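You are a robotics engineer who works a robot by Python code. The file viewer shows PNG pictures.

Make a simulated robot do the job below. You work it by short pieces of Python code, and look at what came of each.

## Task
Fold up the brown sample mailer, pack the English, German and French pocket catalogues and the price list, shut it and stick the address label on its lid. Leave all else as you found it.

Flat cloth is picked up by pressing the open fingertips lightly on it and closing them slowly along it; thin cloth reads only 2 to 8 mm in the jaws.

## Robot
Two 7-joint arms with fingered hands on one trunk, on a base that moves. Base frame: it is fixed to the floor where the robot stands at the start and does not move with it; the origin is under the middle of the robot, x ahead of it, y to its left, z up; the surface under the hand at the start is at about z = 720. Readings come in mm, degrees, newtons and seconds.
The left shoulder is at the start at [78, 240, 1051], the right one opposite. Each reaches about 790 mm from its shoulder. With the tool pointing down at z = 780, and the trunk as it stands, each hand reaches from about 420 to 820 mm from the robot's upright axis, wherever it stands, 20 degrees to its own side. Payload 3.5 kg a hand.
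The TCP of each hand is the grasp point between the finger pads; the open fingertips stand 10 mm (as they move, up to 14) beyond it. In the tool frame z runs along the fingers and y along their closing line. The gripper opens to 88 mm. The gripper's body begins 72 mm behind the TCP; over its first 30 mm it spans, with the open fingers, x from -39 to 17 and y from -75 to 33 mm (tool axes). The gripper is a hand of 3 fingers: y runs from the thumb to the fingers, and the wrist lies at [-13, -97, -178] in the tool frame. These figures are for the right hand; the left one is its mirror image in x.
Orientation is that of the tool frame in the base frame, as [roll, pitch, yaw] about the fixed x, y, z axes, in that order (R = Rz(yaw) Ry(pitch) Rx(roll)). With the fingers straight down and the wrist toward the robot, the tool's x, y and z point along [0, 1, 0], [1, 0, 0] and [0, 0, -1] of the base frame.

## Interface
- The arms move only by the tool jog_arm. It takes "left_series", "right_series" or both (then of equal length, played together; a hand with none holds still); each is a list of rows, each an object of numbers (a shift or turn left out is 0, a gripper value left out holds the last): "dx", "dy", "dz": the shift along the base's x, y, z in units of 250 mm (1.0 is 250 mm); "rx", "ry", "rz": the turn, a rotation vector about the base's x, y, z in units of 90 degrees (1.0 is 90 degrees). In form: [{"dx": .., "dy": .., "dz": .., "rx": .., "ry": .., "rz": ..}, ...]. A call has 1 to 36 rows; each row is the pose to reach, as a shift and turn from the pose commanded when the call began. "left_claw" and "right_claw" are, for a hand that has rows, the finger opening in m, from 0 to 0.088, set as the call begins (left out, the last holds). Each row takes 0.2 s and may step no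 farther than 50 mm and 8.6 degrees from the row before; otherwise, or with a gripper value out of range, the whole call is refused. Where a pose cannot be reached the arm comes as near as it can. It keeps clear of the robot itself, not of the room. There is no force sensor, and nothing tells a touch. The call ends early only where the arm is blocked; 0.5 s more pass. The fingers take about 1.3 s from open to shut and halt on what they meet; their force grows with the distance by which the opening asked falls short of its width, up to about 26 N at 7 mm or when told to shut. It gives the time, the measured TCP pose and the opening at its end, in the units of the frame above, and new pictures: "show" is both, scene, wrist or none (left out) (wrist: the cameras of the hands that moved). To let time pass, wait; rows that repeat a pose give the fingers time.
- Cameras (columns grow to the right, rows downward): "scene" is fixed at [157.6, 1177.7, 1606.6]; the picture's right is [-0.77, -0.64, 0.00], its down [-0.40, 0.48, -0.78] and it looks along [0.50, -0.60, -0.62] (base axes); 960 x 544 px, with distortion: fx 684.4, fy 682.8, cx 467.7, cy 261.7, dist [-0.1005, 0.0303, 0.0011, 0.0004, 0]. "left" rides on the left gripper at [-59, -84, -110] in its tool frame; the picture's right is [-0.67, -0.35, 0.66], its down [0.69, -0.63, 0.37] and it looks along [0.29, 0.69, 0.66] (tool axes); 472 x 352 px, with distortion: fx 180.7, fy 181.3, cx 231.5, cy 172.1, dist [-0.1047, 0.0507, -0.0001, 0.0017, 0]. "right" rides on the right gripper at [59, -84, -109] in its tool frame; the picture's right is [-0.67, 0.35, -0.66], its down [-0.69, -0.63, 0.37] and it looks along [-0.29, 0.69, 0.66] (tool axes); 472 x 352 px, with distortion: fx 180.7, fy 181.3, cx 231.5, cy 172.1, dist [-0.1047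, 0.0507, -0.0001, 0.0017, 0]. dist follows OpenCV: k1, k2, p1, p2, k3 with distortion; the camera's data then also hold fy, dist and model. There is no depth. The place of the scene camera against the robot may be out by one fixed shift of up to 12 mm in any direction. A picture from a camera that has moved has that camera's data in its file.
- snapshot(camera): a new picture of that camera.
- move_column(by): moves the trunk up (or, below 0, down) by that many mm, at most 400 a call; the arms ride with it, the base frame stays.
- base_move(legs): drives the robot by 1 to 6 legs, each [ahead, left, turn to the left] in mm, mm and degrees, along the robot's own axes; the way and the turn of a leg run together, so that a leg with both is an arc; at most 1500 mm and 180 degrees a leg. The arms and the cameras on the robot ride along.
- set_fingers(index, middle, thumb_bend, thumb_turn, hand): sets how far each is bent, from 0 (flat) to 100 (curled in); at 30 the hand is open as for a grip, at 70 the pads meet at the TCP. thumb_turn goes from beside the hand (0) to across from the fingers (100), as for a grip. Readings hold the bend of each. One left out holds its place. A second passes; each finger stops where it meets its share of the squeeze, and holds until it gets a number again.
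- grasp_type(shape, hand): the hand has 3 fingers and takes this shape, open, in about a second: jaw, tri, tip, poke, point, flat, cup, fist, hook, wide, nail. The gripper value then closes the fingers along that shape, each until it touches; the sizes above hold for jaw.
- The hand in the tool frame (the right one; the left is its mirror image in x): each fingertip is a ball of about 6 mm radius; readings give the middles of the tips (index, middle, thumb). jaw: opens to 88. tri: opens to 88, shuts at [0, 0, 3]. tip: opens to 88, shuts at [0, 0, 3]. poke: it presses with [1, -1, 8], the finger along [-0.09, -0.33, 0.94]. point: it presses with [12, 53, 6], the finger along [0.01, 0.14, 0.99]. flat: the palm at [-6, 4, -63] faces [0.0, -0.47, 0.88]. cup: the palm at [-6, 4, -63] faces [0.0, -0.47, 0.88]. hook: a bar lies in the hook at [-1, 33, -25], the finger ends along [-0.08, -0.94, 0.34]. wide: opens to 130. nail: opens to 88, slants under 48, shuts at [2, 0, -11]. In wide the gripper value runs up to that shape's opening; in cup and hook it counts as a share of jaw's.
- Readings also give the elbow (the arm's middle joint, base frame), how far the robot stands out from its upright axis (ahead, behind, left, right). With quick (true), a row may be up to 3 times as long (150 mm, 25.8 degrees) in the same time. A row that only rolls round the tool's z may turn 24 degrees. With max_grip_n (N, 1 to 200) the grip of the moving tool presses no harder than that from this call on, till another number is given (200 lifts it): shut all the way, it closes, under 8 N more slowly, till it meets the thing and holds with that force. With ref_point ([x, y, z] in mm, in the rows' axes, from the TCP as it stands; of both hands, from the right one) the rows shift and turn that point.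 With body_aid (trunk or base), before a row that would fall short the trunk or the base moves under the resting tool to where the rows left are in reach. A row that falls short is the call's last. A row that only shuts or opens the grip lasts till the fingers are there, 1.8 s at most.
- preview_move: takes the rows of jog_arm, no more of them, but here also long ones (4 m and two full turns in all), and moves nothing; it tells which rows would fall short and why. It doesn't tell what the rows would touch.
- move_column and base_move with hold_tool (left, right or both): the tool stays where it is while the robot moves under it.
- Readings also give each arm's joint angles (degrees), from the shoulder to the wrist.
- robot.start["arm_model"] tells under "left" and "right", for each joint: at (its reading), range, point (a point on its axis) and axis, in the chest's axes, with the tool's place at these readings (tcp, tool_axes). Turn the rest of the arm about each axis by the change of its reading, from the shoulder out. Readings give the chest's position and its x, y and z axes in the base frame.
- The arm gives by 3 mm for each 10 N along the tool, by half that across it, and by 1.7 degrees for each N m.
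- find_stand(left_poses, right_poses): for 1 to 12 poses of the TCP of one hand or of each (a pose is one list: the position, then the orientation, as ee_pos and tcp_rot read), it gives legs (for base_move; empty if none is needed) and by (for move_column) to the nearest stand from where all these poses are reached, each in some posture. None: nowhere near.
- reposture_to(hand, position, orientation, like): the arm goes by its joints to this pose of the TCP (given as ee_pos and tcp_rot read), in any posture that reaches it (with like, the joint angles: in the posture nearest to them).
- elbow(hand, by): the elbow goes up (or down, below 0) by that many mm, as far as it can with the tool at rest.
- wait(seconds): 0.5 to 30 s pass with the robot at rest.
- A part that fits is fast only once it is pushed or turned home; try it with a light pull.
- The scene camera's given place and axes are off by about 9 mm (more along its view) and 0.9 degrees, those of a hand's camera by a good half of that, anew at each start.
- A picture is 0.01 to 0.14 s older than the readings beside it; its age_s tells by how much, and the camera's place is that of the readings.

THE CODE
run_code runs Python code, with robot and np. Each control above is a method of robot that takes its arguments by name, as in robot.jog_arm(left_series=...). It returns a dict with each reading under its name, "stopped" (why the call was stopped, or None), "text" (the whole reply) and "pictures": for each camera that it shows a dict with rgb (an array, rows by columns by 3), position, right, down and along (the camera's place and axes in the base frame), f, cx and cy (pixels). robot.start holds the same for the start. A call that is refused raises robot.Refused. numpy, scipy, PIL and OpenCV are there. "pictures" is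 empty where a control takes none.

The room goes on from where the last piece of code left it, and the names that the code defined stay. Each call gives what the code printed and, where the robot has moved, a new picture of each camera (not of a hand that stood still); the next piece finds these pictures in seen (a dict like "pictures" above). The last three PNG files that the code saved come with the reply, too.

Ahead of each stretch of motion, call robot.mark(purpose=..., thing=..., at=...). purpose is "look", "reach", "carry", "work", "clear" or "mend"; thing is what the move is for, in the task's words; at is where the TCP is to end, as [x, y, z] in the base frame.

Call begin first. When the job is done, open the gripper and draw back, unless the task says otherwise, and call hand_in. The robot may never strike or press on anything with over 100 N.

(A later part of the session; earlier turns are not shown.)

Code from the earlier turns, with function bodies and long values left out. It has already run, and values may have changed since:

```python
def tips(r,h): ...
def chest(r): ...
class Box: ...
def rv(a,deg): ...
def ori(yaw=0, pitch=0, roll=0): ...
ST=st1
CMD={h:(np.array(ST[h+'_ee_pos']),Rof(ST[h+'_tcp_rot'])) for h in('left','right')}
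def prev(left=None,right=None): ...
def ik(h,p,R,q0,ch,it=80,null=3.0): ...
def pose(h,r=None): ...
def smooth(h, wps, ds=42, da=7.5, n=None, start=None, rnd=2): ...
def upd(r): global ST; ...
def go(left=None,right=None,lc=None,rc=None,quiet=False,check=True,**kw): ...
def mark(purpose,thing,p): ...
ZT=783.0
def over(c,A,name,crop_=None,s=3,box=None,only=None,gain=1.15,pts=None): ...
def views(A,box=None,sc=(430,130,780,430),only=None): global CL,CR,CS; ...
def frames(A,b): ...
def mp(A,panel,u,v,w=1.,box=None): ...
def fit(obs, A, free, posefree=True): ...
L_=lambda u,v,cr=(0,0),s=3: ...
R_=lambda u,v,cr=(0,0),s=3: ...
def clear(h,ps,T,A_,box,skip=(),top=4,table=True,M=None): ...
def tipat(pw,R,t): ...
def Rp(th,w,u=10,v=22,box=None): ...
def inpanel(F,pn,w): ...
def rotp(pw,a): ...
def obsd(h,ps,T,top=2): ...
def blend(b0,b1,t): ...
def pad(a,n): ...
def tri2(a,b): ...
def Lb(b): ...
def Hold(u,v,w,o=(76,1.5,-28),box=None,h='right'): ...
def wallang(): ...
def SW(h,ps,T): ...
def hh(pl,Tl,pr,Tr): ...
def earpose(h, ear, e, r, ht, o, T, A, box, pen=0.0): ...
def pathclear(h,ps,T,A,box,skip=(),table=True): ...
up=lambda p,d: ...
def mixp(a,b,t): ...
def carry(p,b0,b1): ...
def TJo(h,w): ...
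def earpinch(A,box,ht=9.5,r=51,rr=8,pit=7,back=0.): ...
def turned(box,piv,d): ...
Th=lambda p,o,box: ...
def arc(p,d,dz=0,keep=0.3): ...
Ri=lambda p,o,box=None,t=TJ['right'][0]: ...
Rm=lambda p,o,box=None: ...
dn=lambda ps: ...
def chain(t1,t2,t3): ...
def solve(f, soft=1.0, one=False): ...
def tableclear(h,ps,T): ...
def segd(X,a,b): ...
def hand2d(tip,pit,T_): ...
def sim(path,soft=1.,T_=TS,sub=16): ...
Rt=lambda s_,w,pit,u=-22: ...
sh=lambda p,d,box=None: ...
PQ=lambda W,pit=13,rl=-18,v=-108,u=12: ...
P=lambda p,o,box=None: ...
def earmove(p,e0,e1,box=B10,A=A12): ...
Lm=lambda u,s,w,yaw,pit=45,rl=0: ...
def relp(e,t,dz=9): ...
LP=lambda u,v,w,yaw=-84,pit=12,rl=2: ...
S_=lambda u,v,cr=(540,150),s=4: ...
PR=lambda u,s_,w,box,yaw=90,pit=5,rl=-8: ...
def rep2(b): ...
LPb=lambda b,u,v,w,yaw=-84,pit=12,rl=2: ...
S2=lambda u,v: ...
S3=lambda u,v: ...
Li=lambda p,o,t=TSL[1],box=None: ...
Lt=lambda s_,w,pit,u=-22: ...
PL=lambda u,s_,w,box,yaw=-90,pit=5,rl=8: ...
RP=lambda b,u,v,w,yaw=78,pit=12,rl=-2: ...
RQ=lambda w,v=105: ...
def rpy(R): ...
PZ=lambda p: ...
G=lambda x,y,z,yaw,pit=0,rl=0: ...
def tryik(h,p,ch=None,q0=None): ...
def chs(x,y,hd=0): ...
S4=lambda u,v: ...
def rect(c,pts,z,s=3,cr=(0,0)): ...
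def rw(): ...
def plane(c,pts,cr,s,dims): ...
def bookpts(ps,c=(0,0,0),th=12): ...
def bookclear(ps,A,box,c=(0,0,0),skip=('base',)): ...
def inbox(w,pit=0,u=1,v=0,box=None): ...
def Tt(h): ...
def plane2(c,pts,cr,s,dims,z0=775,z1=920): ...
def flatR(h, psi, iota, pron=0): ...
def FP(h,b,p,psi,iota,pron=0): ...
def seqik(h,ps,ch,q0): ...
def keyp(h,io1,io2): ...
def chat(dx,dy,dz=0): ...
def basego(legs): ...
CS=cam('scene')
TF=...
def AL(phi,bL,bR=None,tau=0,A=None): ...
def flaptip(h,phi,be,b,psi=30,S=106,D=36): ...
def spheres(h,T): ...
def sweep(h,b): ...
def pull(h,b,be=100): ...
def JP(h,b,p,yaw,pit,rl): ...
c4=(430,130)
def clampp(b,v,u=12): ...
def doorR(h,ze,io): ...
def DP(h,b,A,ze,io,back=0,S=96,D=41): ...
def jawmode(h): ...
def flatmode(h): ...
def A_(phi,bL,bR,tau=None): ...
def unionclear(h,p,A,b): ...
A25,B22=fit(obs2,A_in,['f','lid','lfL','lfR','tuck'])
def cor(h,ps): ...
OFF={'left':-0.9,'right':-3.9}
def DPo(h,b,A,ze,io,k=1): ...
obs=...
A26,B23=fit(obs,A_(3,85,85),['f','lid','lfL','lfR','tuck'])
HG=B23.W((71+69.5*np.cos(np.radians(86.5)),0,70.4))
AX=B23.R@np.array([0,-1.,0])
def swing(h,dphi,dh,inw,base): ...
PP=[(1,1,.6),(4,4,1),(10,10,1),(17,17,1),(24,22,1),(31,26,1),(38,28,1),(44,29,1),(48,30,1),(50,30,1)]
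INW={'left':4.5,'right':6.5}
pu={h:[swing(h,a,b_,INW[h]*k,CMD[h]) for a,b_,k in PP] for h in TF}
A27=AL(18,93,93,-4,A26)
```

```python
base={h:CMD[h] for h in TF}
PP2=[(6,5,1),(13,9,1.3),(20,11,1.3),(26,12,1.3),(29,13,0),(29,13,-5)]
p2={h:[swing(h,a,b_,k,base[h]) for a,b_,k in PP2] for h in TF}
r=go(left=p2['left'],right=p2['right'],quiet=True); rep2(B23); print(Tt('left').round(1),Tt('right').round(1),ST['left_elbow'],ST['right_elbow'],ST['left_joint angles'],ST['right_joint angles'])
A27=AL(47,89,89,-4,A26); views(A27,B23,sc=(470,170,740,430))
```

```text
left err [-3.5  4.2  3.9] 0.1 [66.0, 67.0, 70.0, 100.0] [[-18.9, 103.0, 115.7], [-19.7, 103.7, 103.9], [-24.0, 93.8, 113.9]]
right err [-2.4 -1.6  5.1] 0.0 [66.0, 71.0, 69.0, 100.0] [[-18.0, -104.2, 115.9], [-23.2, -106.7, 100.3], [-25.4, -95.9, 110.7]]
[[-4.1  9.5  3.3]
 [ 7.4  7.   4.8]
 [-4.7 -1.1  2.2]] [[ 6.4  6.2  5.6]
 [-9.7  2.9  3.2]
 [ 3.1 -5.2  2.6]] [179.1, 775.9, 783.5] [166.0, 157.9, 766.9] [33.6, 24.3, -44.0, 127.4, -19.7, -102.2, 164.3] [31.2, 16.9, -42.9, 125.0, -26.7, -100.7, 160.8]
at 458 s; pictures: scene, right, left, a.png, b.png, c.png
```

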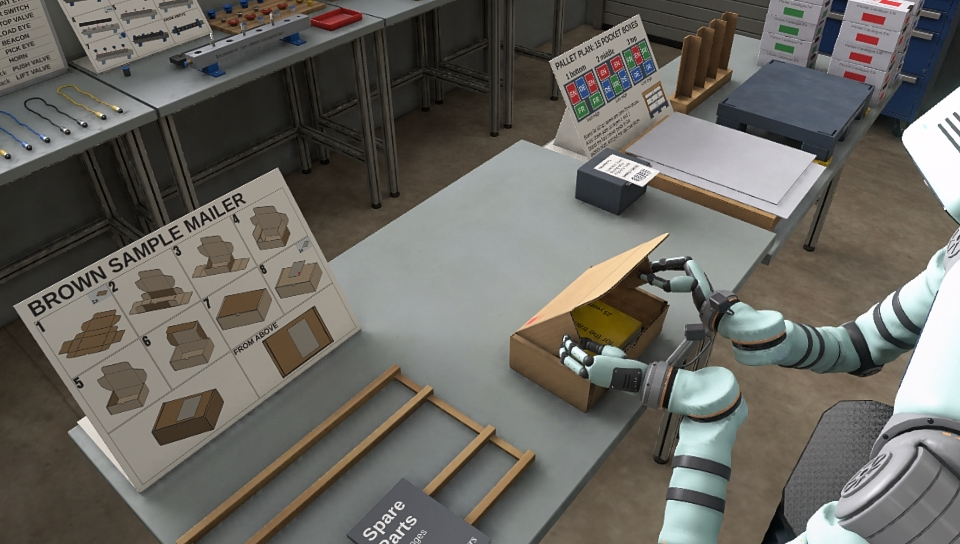

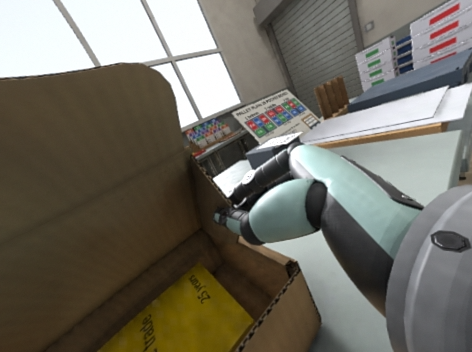

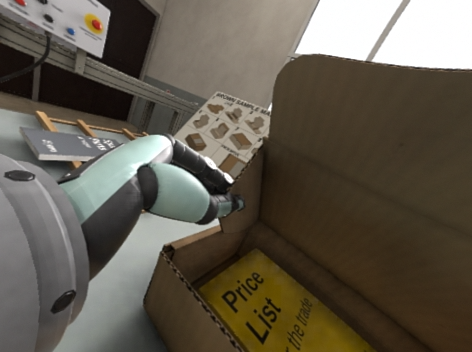

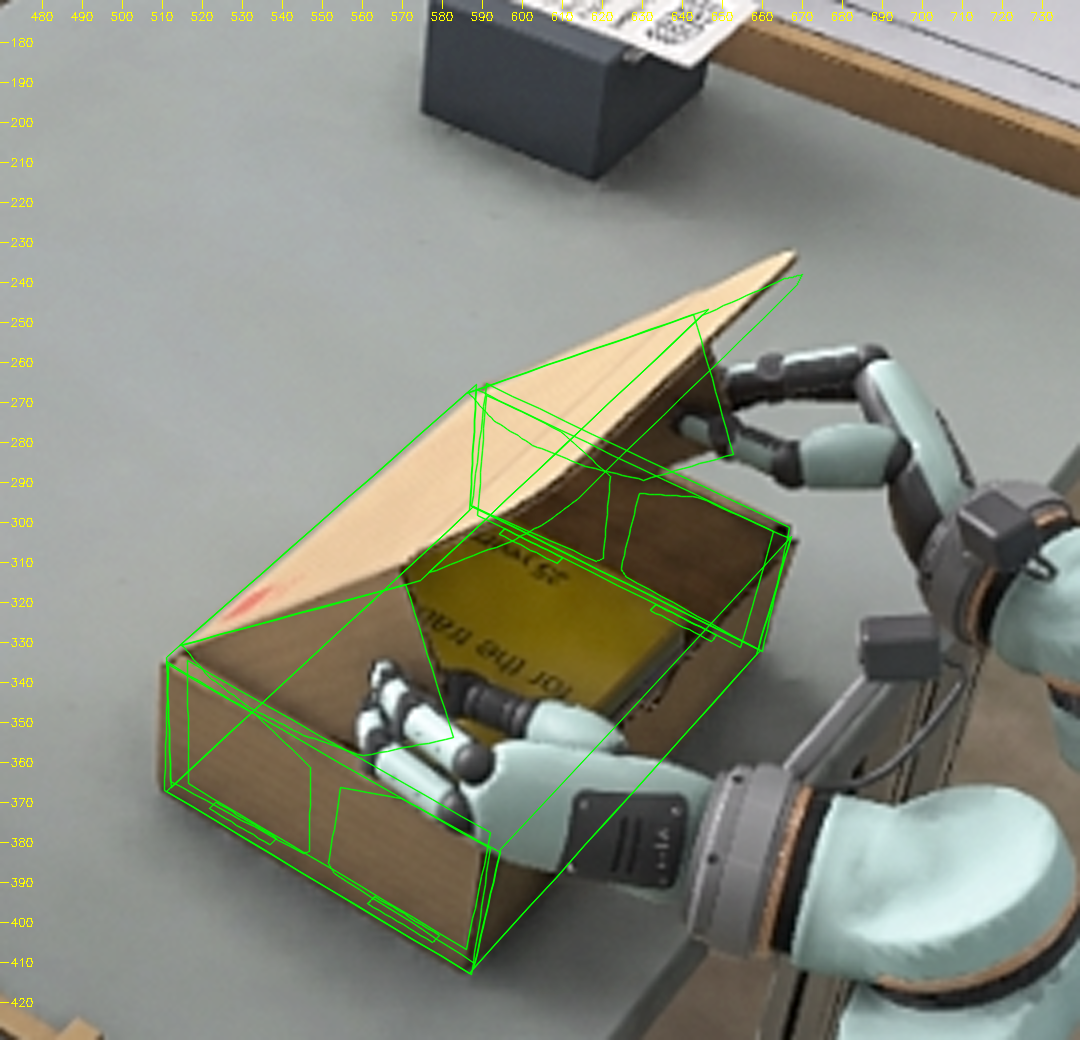

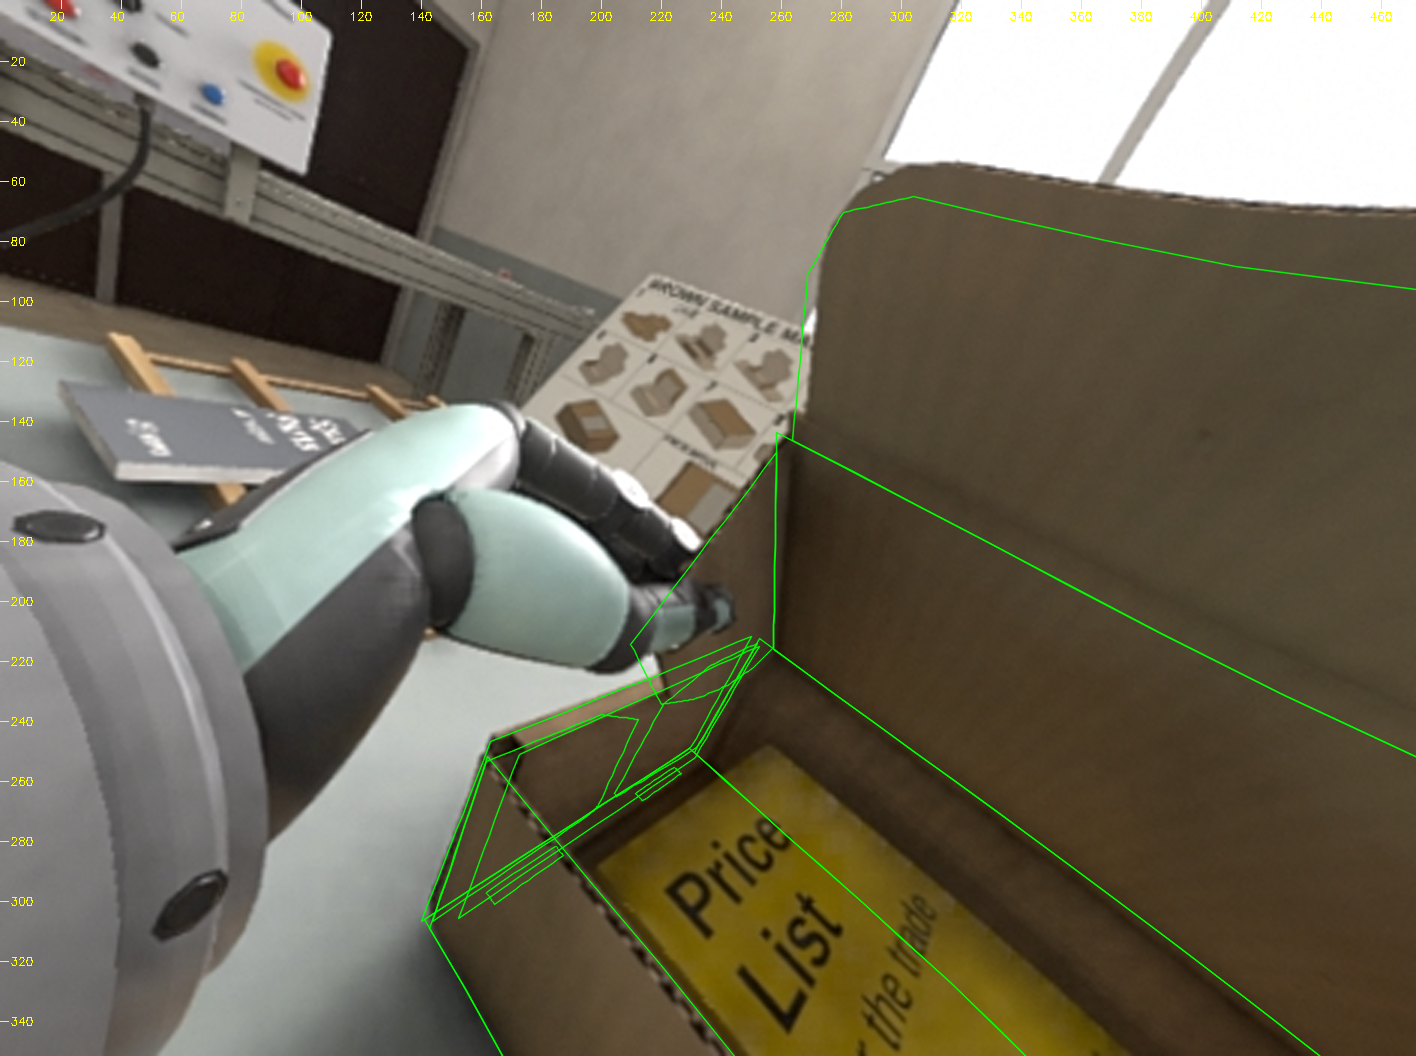

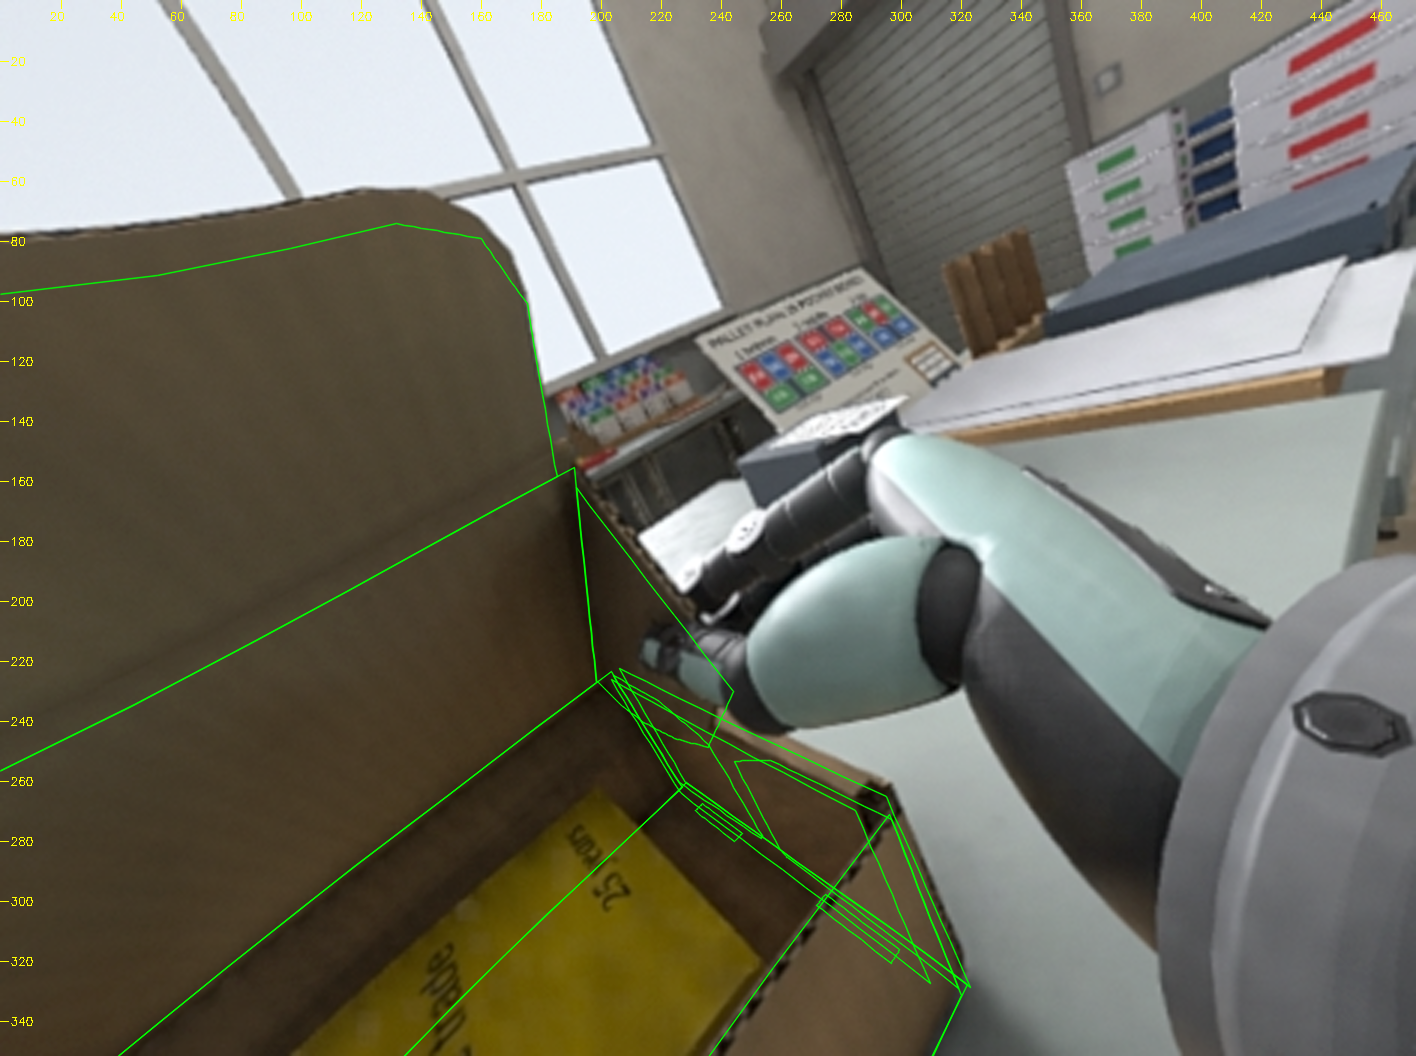

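```python
c5=(470,170)
obs=[(*S_(160,790,c5,4),'base',(71,110)),(*S_(470,976,c5,4),'base',(-71,110)),(*S_(797,541,c5,4),'f',(-139.5,-107)),(*S_(400,567,c5,4),'lid',(278.5,99)),(*S_(733,452,c5,4),'lfR',(251,-159)),
(*S_(580,448,c5,4),'tuck',(340,-76),(340,76)),(*S_(740,312,c5,4),'tuck',(340,-76),(340,76)),(*S_(440,740,c5,4),'lfL',(202,159),(251,159)),
(*L_(790,410),'lid',(278.5,99)),(*L_(670,702),'lfL',(202,159)),(*L_(487,757),'f',(-139.5,107)),(*L_(1200,200),'tuck',(340,-76),(340,76)),(*L_(425,920),'base',(-71,110)),
(*R_(572,437),'lid',(278.5,-99)),(*R_(895,815),'f',(-139.5,-107)),(*R_(150,218),'tuck',(340,-76),(340,76)),(*R_(968,985),'base',(-71,-110))]
B=B23
A27,B24=fit(obs,AL(45,89,89,-4,A26),['f','lid','tuck']); PH=A27['b']+A27['lid']-90; print(PH)
TH60=np.array([0,-37,3.]); T60=TJo('right',60)
def TK(b,phi,tau,l,v,yaw,pit,off=0,A=None):
    Aq=AL(phi,89,89,tau,A or A27); return tipat(mp(Aq,'tuck',278.5+l,v,-6.5-off,b),b.R@ori(yaw,pit,0),TH60)
VT=-25;YT=14
p,R=CMD['right']
out=[(p-R[:,2]*20,R),(p-R[:,2]*48+B24.R@np.array([0,-6,3.]),R)]
tgt=TK(B24,PH,-4,46,VT,YT,-12,22)
mid1=(B24.W((-85,-160,185)),mixp(out[-1],tgt,0.35)[1]); mid2=(B24.W((-55,-75,245)),mixp(out[-1],tgt,0.8)[1])
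pth=smooth('right',[out[-1],mid1,mid2,tgt])
Tl=Tt('left'); pl_=pose('left')
for q in pth: print(B24.L(q[0]).round(),clear('right',q,TJo('right',30),A27,B24,top=1),clear('right',q,T60,A27,B24,top=1),hh(pl_,Tl,q,T60))
T1=[(t,46-7*t/100,-12+0.5*max(t,0)) for t in (-4,6,18,30,42,54,64,72)]
f1=[TK(B24,PH+1.5*min(1,(t+4)/20),t,l,VT,YT,pt) for t,l,pt in T1]
for (t,l,pt),q in zip(T1,f1):
    Aq=AL(PH+1.5,89,89,t,A27); print(t,B24.L(q[0]+q[1]@TH60).round(),clear('right',q,T60,Aq,B24,top=2),hh(pl_,Tl,q,T60),clear('left',pl_,Tl,Aq,B24,skip=('lfL',),top=1))
print(prev(right=pth+f1))
```

```text
shift [-1.3 -0.1 -0.6] pose [515.4 458.1 783. ] -1.5 {'f': np.float64(86.6), 'lid': np.float64(47.8), 'tuck': np.float64(-6.4)} res [3.1 1.3 0.9 3.9 3.1 0.7 2.4 4.3 2.3 2.3 0.7 1.9 1.1 4.2 1.2 1.  1.8]
44.295286834699
[ -43. -112.  111.] [(2.5, 'lfR', 'th7')] [(17.0, 'lfR', 'th6')] (62.5, 'cam', 'cam')
[ -65. -128.  128.] [(23.7, 'lfR', 'th7')] [(28.3, 'lfR', 'th7')] (90.3, 'cam', 'cam')
[ -72. -137.  142.] [(41.0, 'lfR', 'th7')] [(43.3, 'lfR', 'th7')] (110.4, 'cam', 'cam')
[ -76. -144.  156.] [(54.9, 'lfR', 'th7')] [(57.2, 'lfR', 'th7')] (128.3, 'cam', 'cam')
[ -79. -148.  168.] [(59.8, 'tuck', 'idx7')] [(65.5, 'tuck', 'idx7')] (142.4, 'cam', 'cam')
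[ -79. -147.  180.] [(54.7, 'tuck', 'idx7')] [(60.3, 'tuck', 'idx7')] (149.0, 'cam', 'th7')
[ -79. -143.  191.] [(46.9, 'tuck', 'idx7')] [(52.6, 'tuck', 'idx7')] (147.7, 'cam', 'th7')
[ -76. -134.  201.] [(35.1, 'tuck', 'idx7')] [(41.1, 'tuck', 'idx7')] (143.4, 'cam', 'th7')
[ -72. -123.  211.] [(23.8, 'tuck', 'idx7')] [(30.7, 'tuck', 'idx7')] (138.5, 'cam', 'th7')
[ -67. -110.  221.] [(15.4, 'tuck', 'idx7')] [(25.0, 'tuck', 'idx7')] (133.3, 'cam', 'th7')
[-61. -96. 228.] [(15.3, 'tuck', 'idx7')] [(27.9, 'tuck', 'mid7')] (129.1, 'cam', 'th7')
[-53. -81. 234.] [(12.6, 'tuck', 'th7')] [(25.7, 'tuck', 'th7')] (126.1, 'cam', 'th7')
[-42. -65. 236.] [(8.1, 'tuck', 'th7')] [(17.6, 'tuck', 'th7')] (124.3, 'cam', 'th7')
[-25. -47. 232.] [(9.9, 'tuck', 'th7')] [(7.0, 'tuck', 'th7')] (124.6, 'cam', 'th7')
[ -4. -26. 223.] [(22.4, 'tuck', 'th7')] [(12.6, 'tuck', 'th7')] (129.5, 'cam', 'th7')
[  7. -16. 219.] [(28.9, 'tuck', 'th7')] [(19.6, 'tuck', 'th7')] (134.1, 'cam', 'th7')
-4 [-45. -25. 209.] [(4.3, 'tuck', 'th7'), (39.9, 'lid', 'th7')] (115.4, 'cam', 'th7') [(26.2, 'lid', 'idx7')]
6 [-53. -25. 202.] [(1.8, 'tuck', 'th7'), (36.8, 'lid', 'idx7')] (107.1, 'cam', 'th7') [(26.2, 'lid', 'idx7')]
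18 [-61. -25. 193.] [(-0.7, 'tuck', 'th7'), (31.1, 'lid', 'idx7')] (99.1, 'cam', 'th7') [(26.2, 'lid', 'idx7')]
30 [-64. -25. 185.] [(-0.7, 'tuck', 'th7'), (27.9, 'lid', 'idx7')] (94.8, 'cam', 'th7') [(26.2, 'lid', 'idx7')]
42 [-66. -25. 176.] [(-0.7, 'tuck', 'th7'), (25.1, 'lid', 'idx7')] (85.5, 'cam', 'cam') [(26.2, 'lid', 'idx7')]
54 [-67. -25. 167.] [(-0.8, 'tuck', 'th7'), (23.0, 'lid', 'idx7')] (68.7, 'cam', 'cam') [(21.9, 'tuck', 'th1')]
64 [-65. -25. 160.] [(-0.8, 'tuck', 'th7'), (21.9, 'lid', 'idx7')] (55.0, 'cam', 'cam') [(13.9, 'tuck', 'th2')]
72 [-63. -25. 154.] [(-0.8, 'tuck', 'th7'), (21.4, 'lid', 'idx7')] (44.4, 'cam', 'cam') [(8.0, 'tuck', 'th2')]
right hand would fall short: row 3, 4, 5, 6, 7, 8, 9, 10, 11, 12, 13, 14, 15, 16, 17, 18, 19, 20, 21, 22, 23 (row 3: joint 4 at its end (1 is at the shoulder); short by 4.0 mm and 2.0 degrees; another posture of the arm reaches the last pose; with body_aid the robot looks for a place from which the rows are in reach)
right fingertips at the last pose, as now bent (base frame): [[489.0, 451.0, 954.0], [489.0, 435.0, 954.0], [478.0, 446.0, 952.0]]
at 458 s; pictures: scene
```

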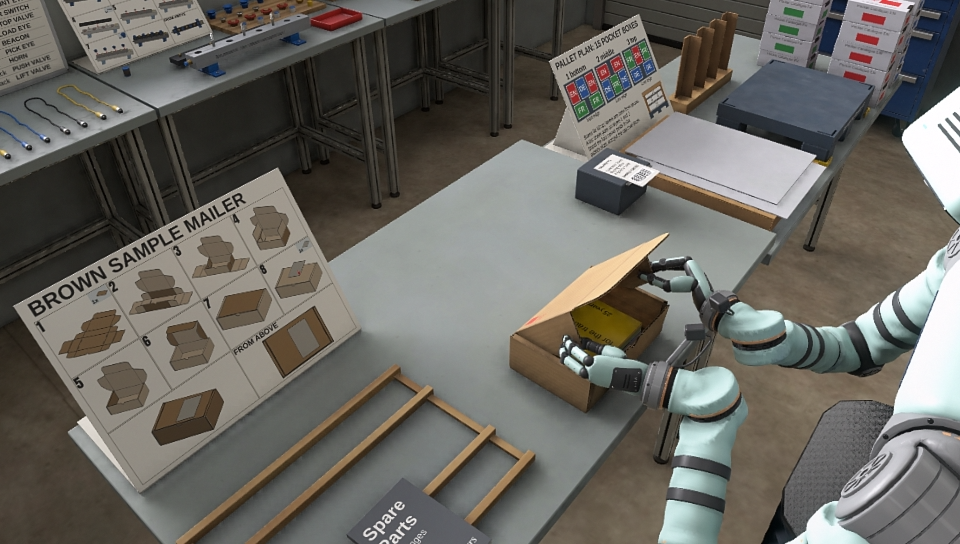

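```python
p,R=CMD['right']
tgt=TK(B24,PH,-4,46,VT,YT,-12,24)
def mk(pos,t): return (B24.W(pos),mixp((p,R),tgt,t)[1])
best=[]
for W in ([((-52,-112,111),0),((-52,-150,128),0.12),((-15,-165,200),0.5),((0,-85,255),0.85)],
          [((-52,-112,111),0),((-50,-150,122),0.08),((0,-165,170),0.35),((15,-120,245),0.75)],
          [((-52,-112,111),0),((-50,-150,118),0.04),((20,-165,150),0.25),((30,-130,235),0.65)]):
    pth=smooth('right',[mk(*w) for w in W]+[tgt])
    print(len(pth),[clear('right',q,TJo('right',28),A27,B24,top=1)[0][0] for q in pth],[clear('right',q,T60,A27,B24,top=1)[0][0] for q in pth][3:])
    print(prev(right=pth+f1)[:330]); best.append(pth)
```

```text
16 [3.9, 14.5, 26.6, 34.4, 40.5, 45.3, 44.4, 43.8, 40.0, 35.1, 30.7, 31.8, 36.0, 38.1, 34.2, 31.5] [30.1, 37.1, 43.1, 44.7, 40.4, 34.9, 27.9, 22.4, 21.6, 24.7, 26.6, 23.7, 21.6]
right hand would fall short: row 5, 6, 11, 12, 13, 14, 15, 16, 17, 18, 19, 20 (row 5: joint 4 at its end (1 is at the shoulder); short by 11.0 mm and 6.0 degrees; another posture of the arm reaches the last pose; with body_aid the robot looks for a place from which the rows are in reach)
right fingertips at the last pose, as now
16 [3.9, 17.1, 28.0, 34.2, 38.1, 39.2, 38.3, 38.2, 41.0, 42.5, 42.9, 42.1, 40.9, 38.1, 33.7, 31.5] [25.2, 29.6, 32.1, 31.5, 30.9, 31.8, 31.2, 30.7, 29.7, 28.4, 26.5, 23.1, 21.6]
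every row is in reach
right fingertips at the last pose, as now bent (base frame): [[489.0, 451.0, 954.0], [489.0, 435.0, 954.0], [478.0, 446.0, 952.0]]
17 [4.2, 17.5, 29.0, 35.7, 37.9, 38.0, 39.1, 41.7, 45.6, 47.9, 48.7, 46.6, 44.2, 41.1, 37.1, 33.3, 31.5] [23.9, 27.2, 28.0, 27.6, 29.1, 32.8, 36.1, 35.2, 33.1, 31.1, 28.7, 25.6, 22.8, 21.6]
every row is in reach
right fingertips at the last pose, as now bent (base frame): [[489.0, 451.0, 954.0], [489.0, 435.0, 954.0], [478.0, 446.0, 952.0]]
at 458 s; pictures: scene
```

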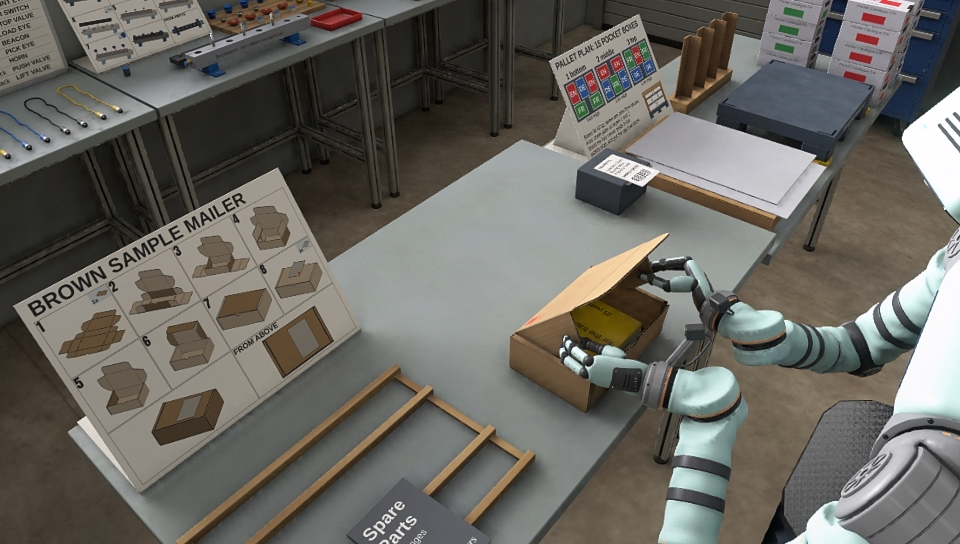

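```python
mark('clear','right lid flap of the brown sample mailer',B24.W((-55,-115,111)))
lnew=swing('left',4,1,-1.5,CMD['left'])
r=go(left=[lnew],right=[CMD['right']],rc=36,quiet=True)
if Tt('right')[2,1]>-20: r=upd(robot.wait(seconds=0.5))
rep2(B24); print(Tt('right').round(1))
views(A27,B24,sc=(470,170,740,430))
```

```text
left err [-2.1  3.7  4.2] 0.1 [66.0, 67.0, 70.0, 100.0] [[-19.8, 104.0, 109.0], [-20.5, 104.7, 97.2], [-26.5, 92.8, 106.4]]
right err [-2.2  1.9  3.5] 34.7 [53.0, 55.0, 55.0, 100.0] [[-12.0, -121.2, 118.8], [-12.8, -119.0, 102.0], [-31.5, -76.5, 102.6]]
[[  5.   26.9   0.2]
 [-10.4  20.8   4. ]
 [  0.7 -24.3   1.9]]
at 459 s; pictures: scene, right, left, a.png, b.png, c.png
```

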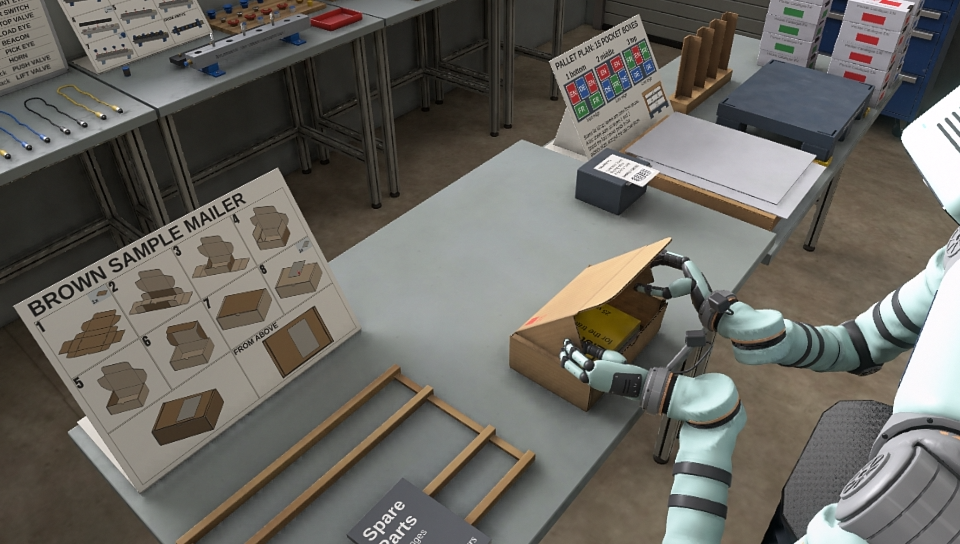

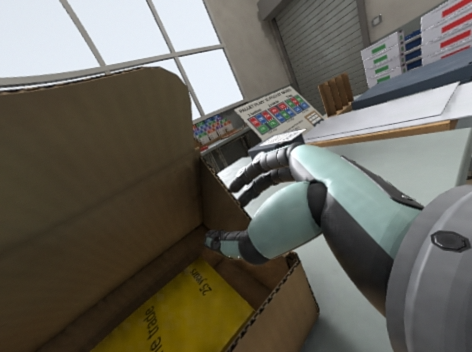

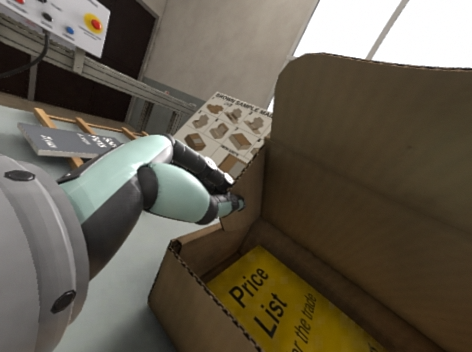

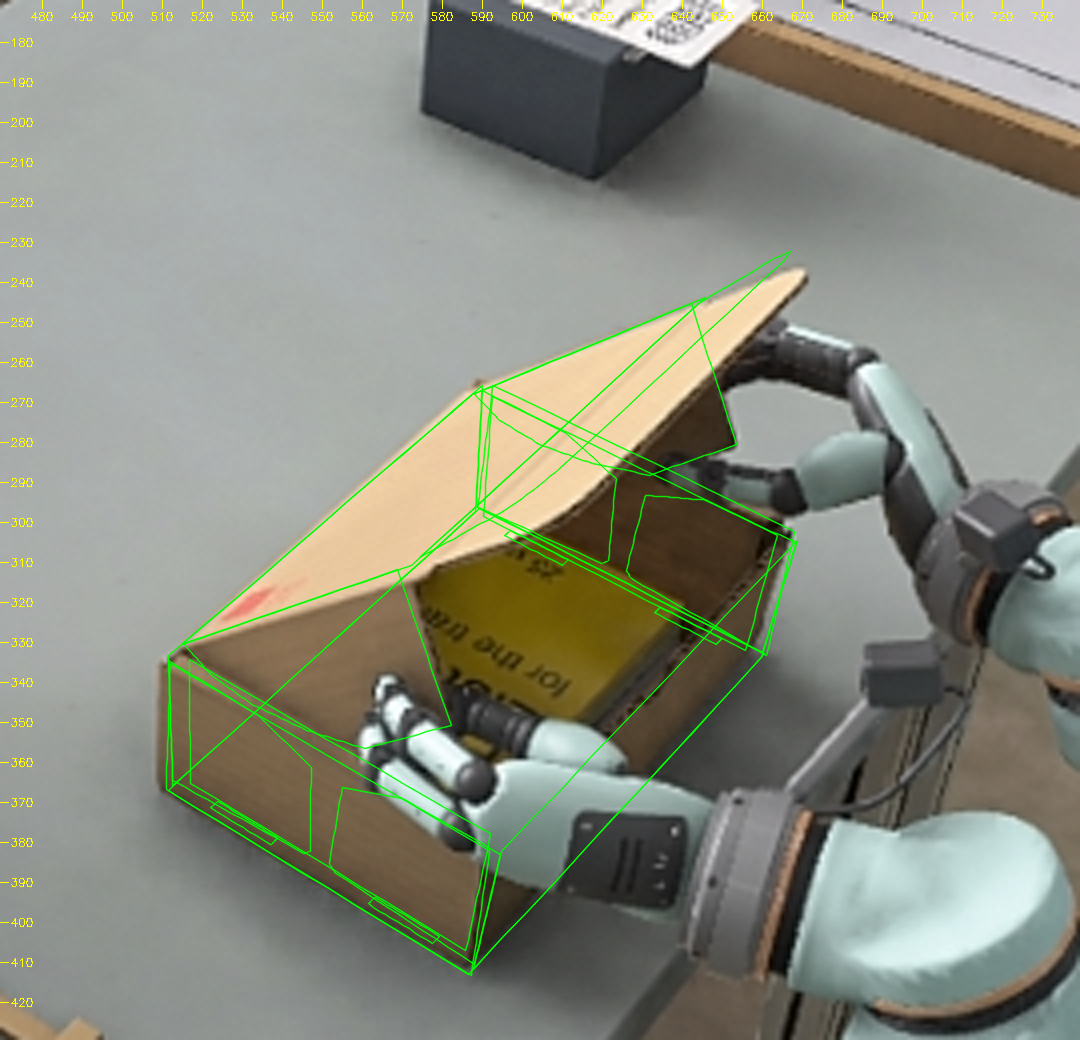

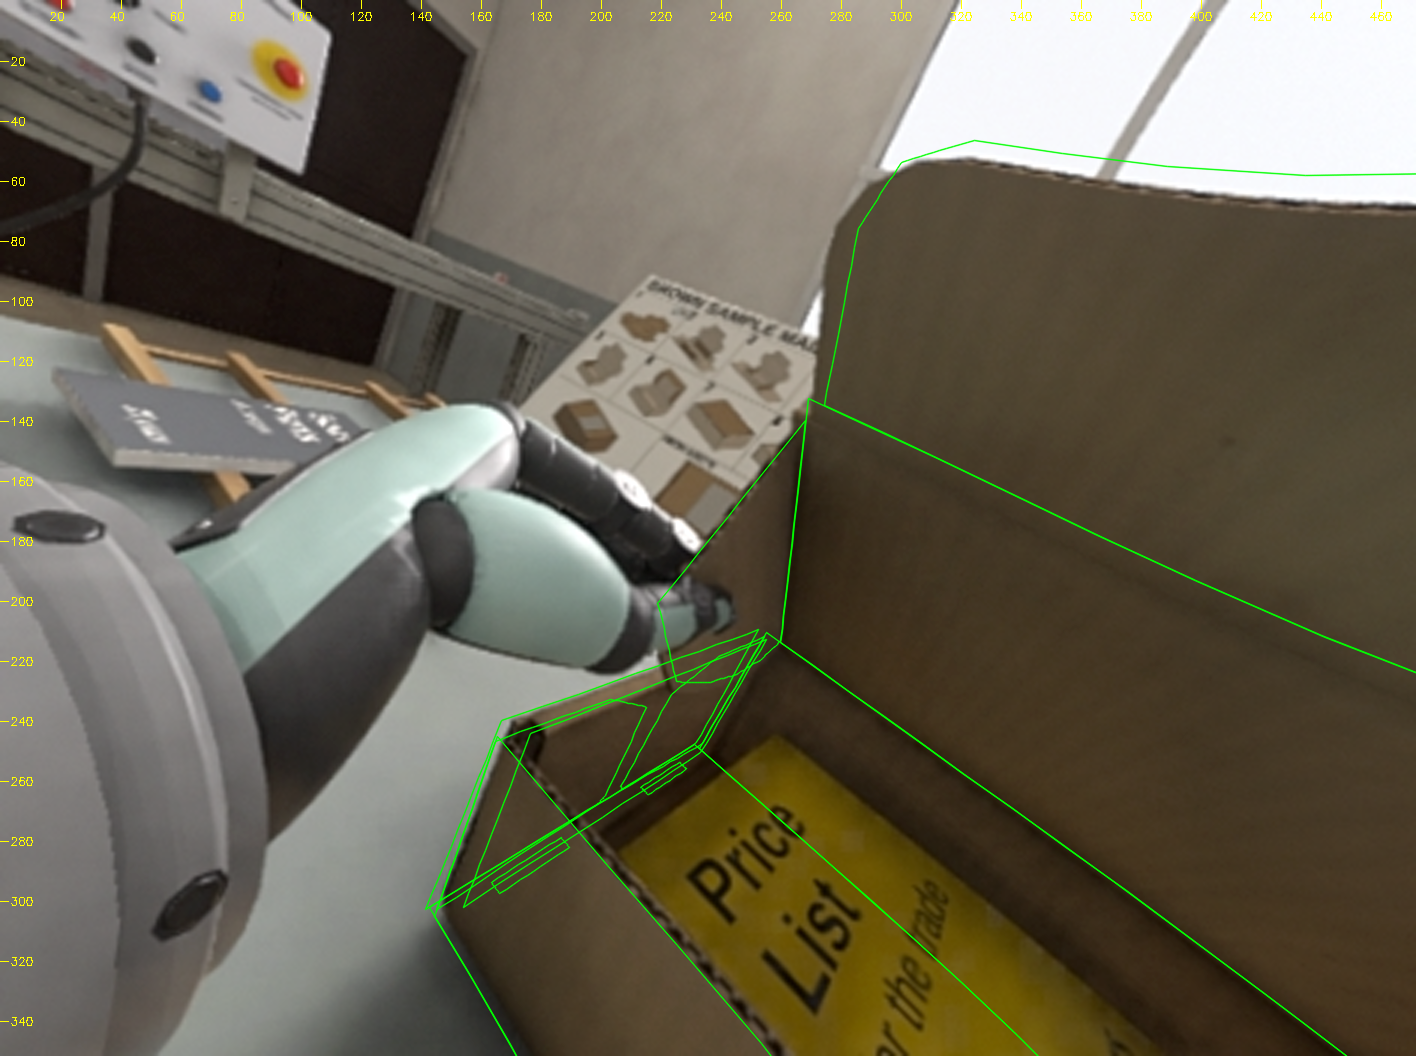

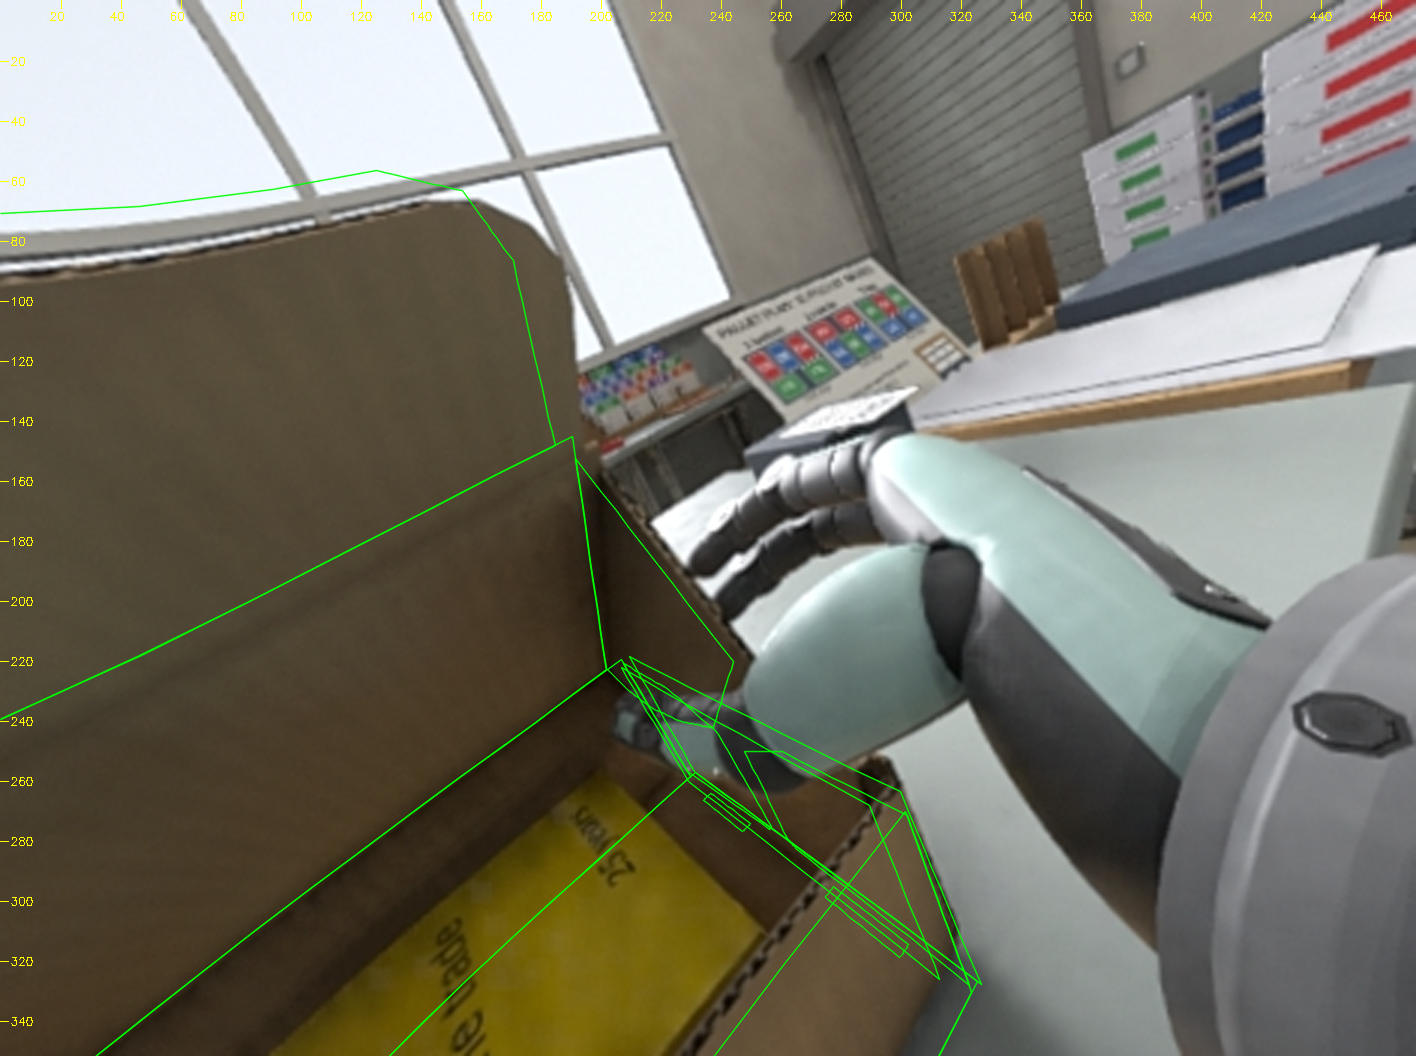

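```python
A28=AL(47.5,89,89,-6,A27); B25=Box(516,459,-0.8,ZT)
p,R=CMD['right']
tgt=TK(B25,47.5,-6,46,VT,YT,-12,20)
def mk(pos,t): return (B25.W(pos),mixp((p,R),tgt,t)[1])
o=[mk((-38,-104,107),0),mk((-55,-112,109),0)]
pth=smooth('right',[mk((-50,-152,120),0.08),mk((0,-165,170),0.35),mk((12,-120,238),0.75),tgt],start=o[-1])
print([clear('right',q,TJo('right',36),A28,B25,top=1)[0][0] for q in o+pth],[clear('right',q,T60,A28,B25,top=1)[0][0] for q in pth])
t=prev(right=o+pth); print(t[:200]); assert t.startswith('every')
r=go(right=o,quiet=True)
mark('reach','tuck of the brown sample mailer',tgt)
r=go(right=pth,rc=60,quiet=True); rep2(B25); print(Tt('right').round(1),ST['right_joint angles'],ST['right_elbow'])
views(A28,B25,sc=(470,170,740,430))
```

```text
[11.5, 11.5, 9.9, 23.0, 30.1, 34.8, 36.9, 36.8, 36.8, 38.6, 42.1, 42.6, 42.5, 41.8, 39.1, 34.6, 29.0, 26.2] [11.9, 17.6, 23.6, 28.1, 30.9, 31.4, 30.5, 32.6, 34.0, 33.9, 33.6, 32.8, 30.4, 26.6, 21.8, 19.5]
every row is in reach
right fingertips at the last pose, as now bent (base frame): [[539.0, 455.0, 989.0], [537.0, 439.0, 988.0], [490.0, 440.0, 999.0]]
left err [-1.7  2.8  3.5] 0.1 [66.0, 68.0, 70.0, 100.0] [[-18.8, 102.2, 108.3], [-19.5, 103.0, 96.4], [-25.6, 91.2, 105.7]]
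right err [-2.6  3.  -0.7] 58.5 [43.0, 43.0, 44.0, 99.0] [[28.5, -0.3, 200.8], [32.9, -13.8, 200.5], [-38.7, -22.5, 215.8]]
[[  4.7  35.2   2.9]
 [ -9.4  36.3   3.1]
 [ -0.6 -37.    2.6]] [95.2, 29.2, -39.5, 91.2, 112.7, -139.6, 107.3] [374.5, 190.8, 1046.2]
at 464 s; pictures: scene, right, a.png, b.png, c.png
```

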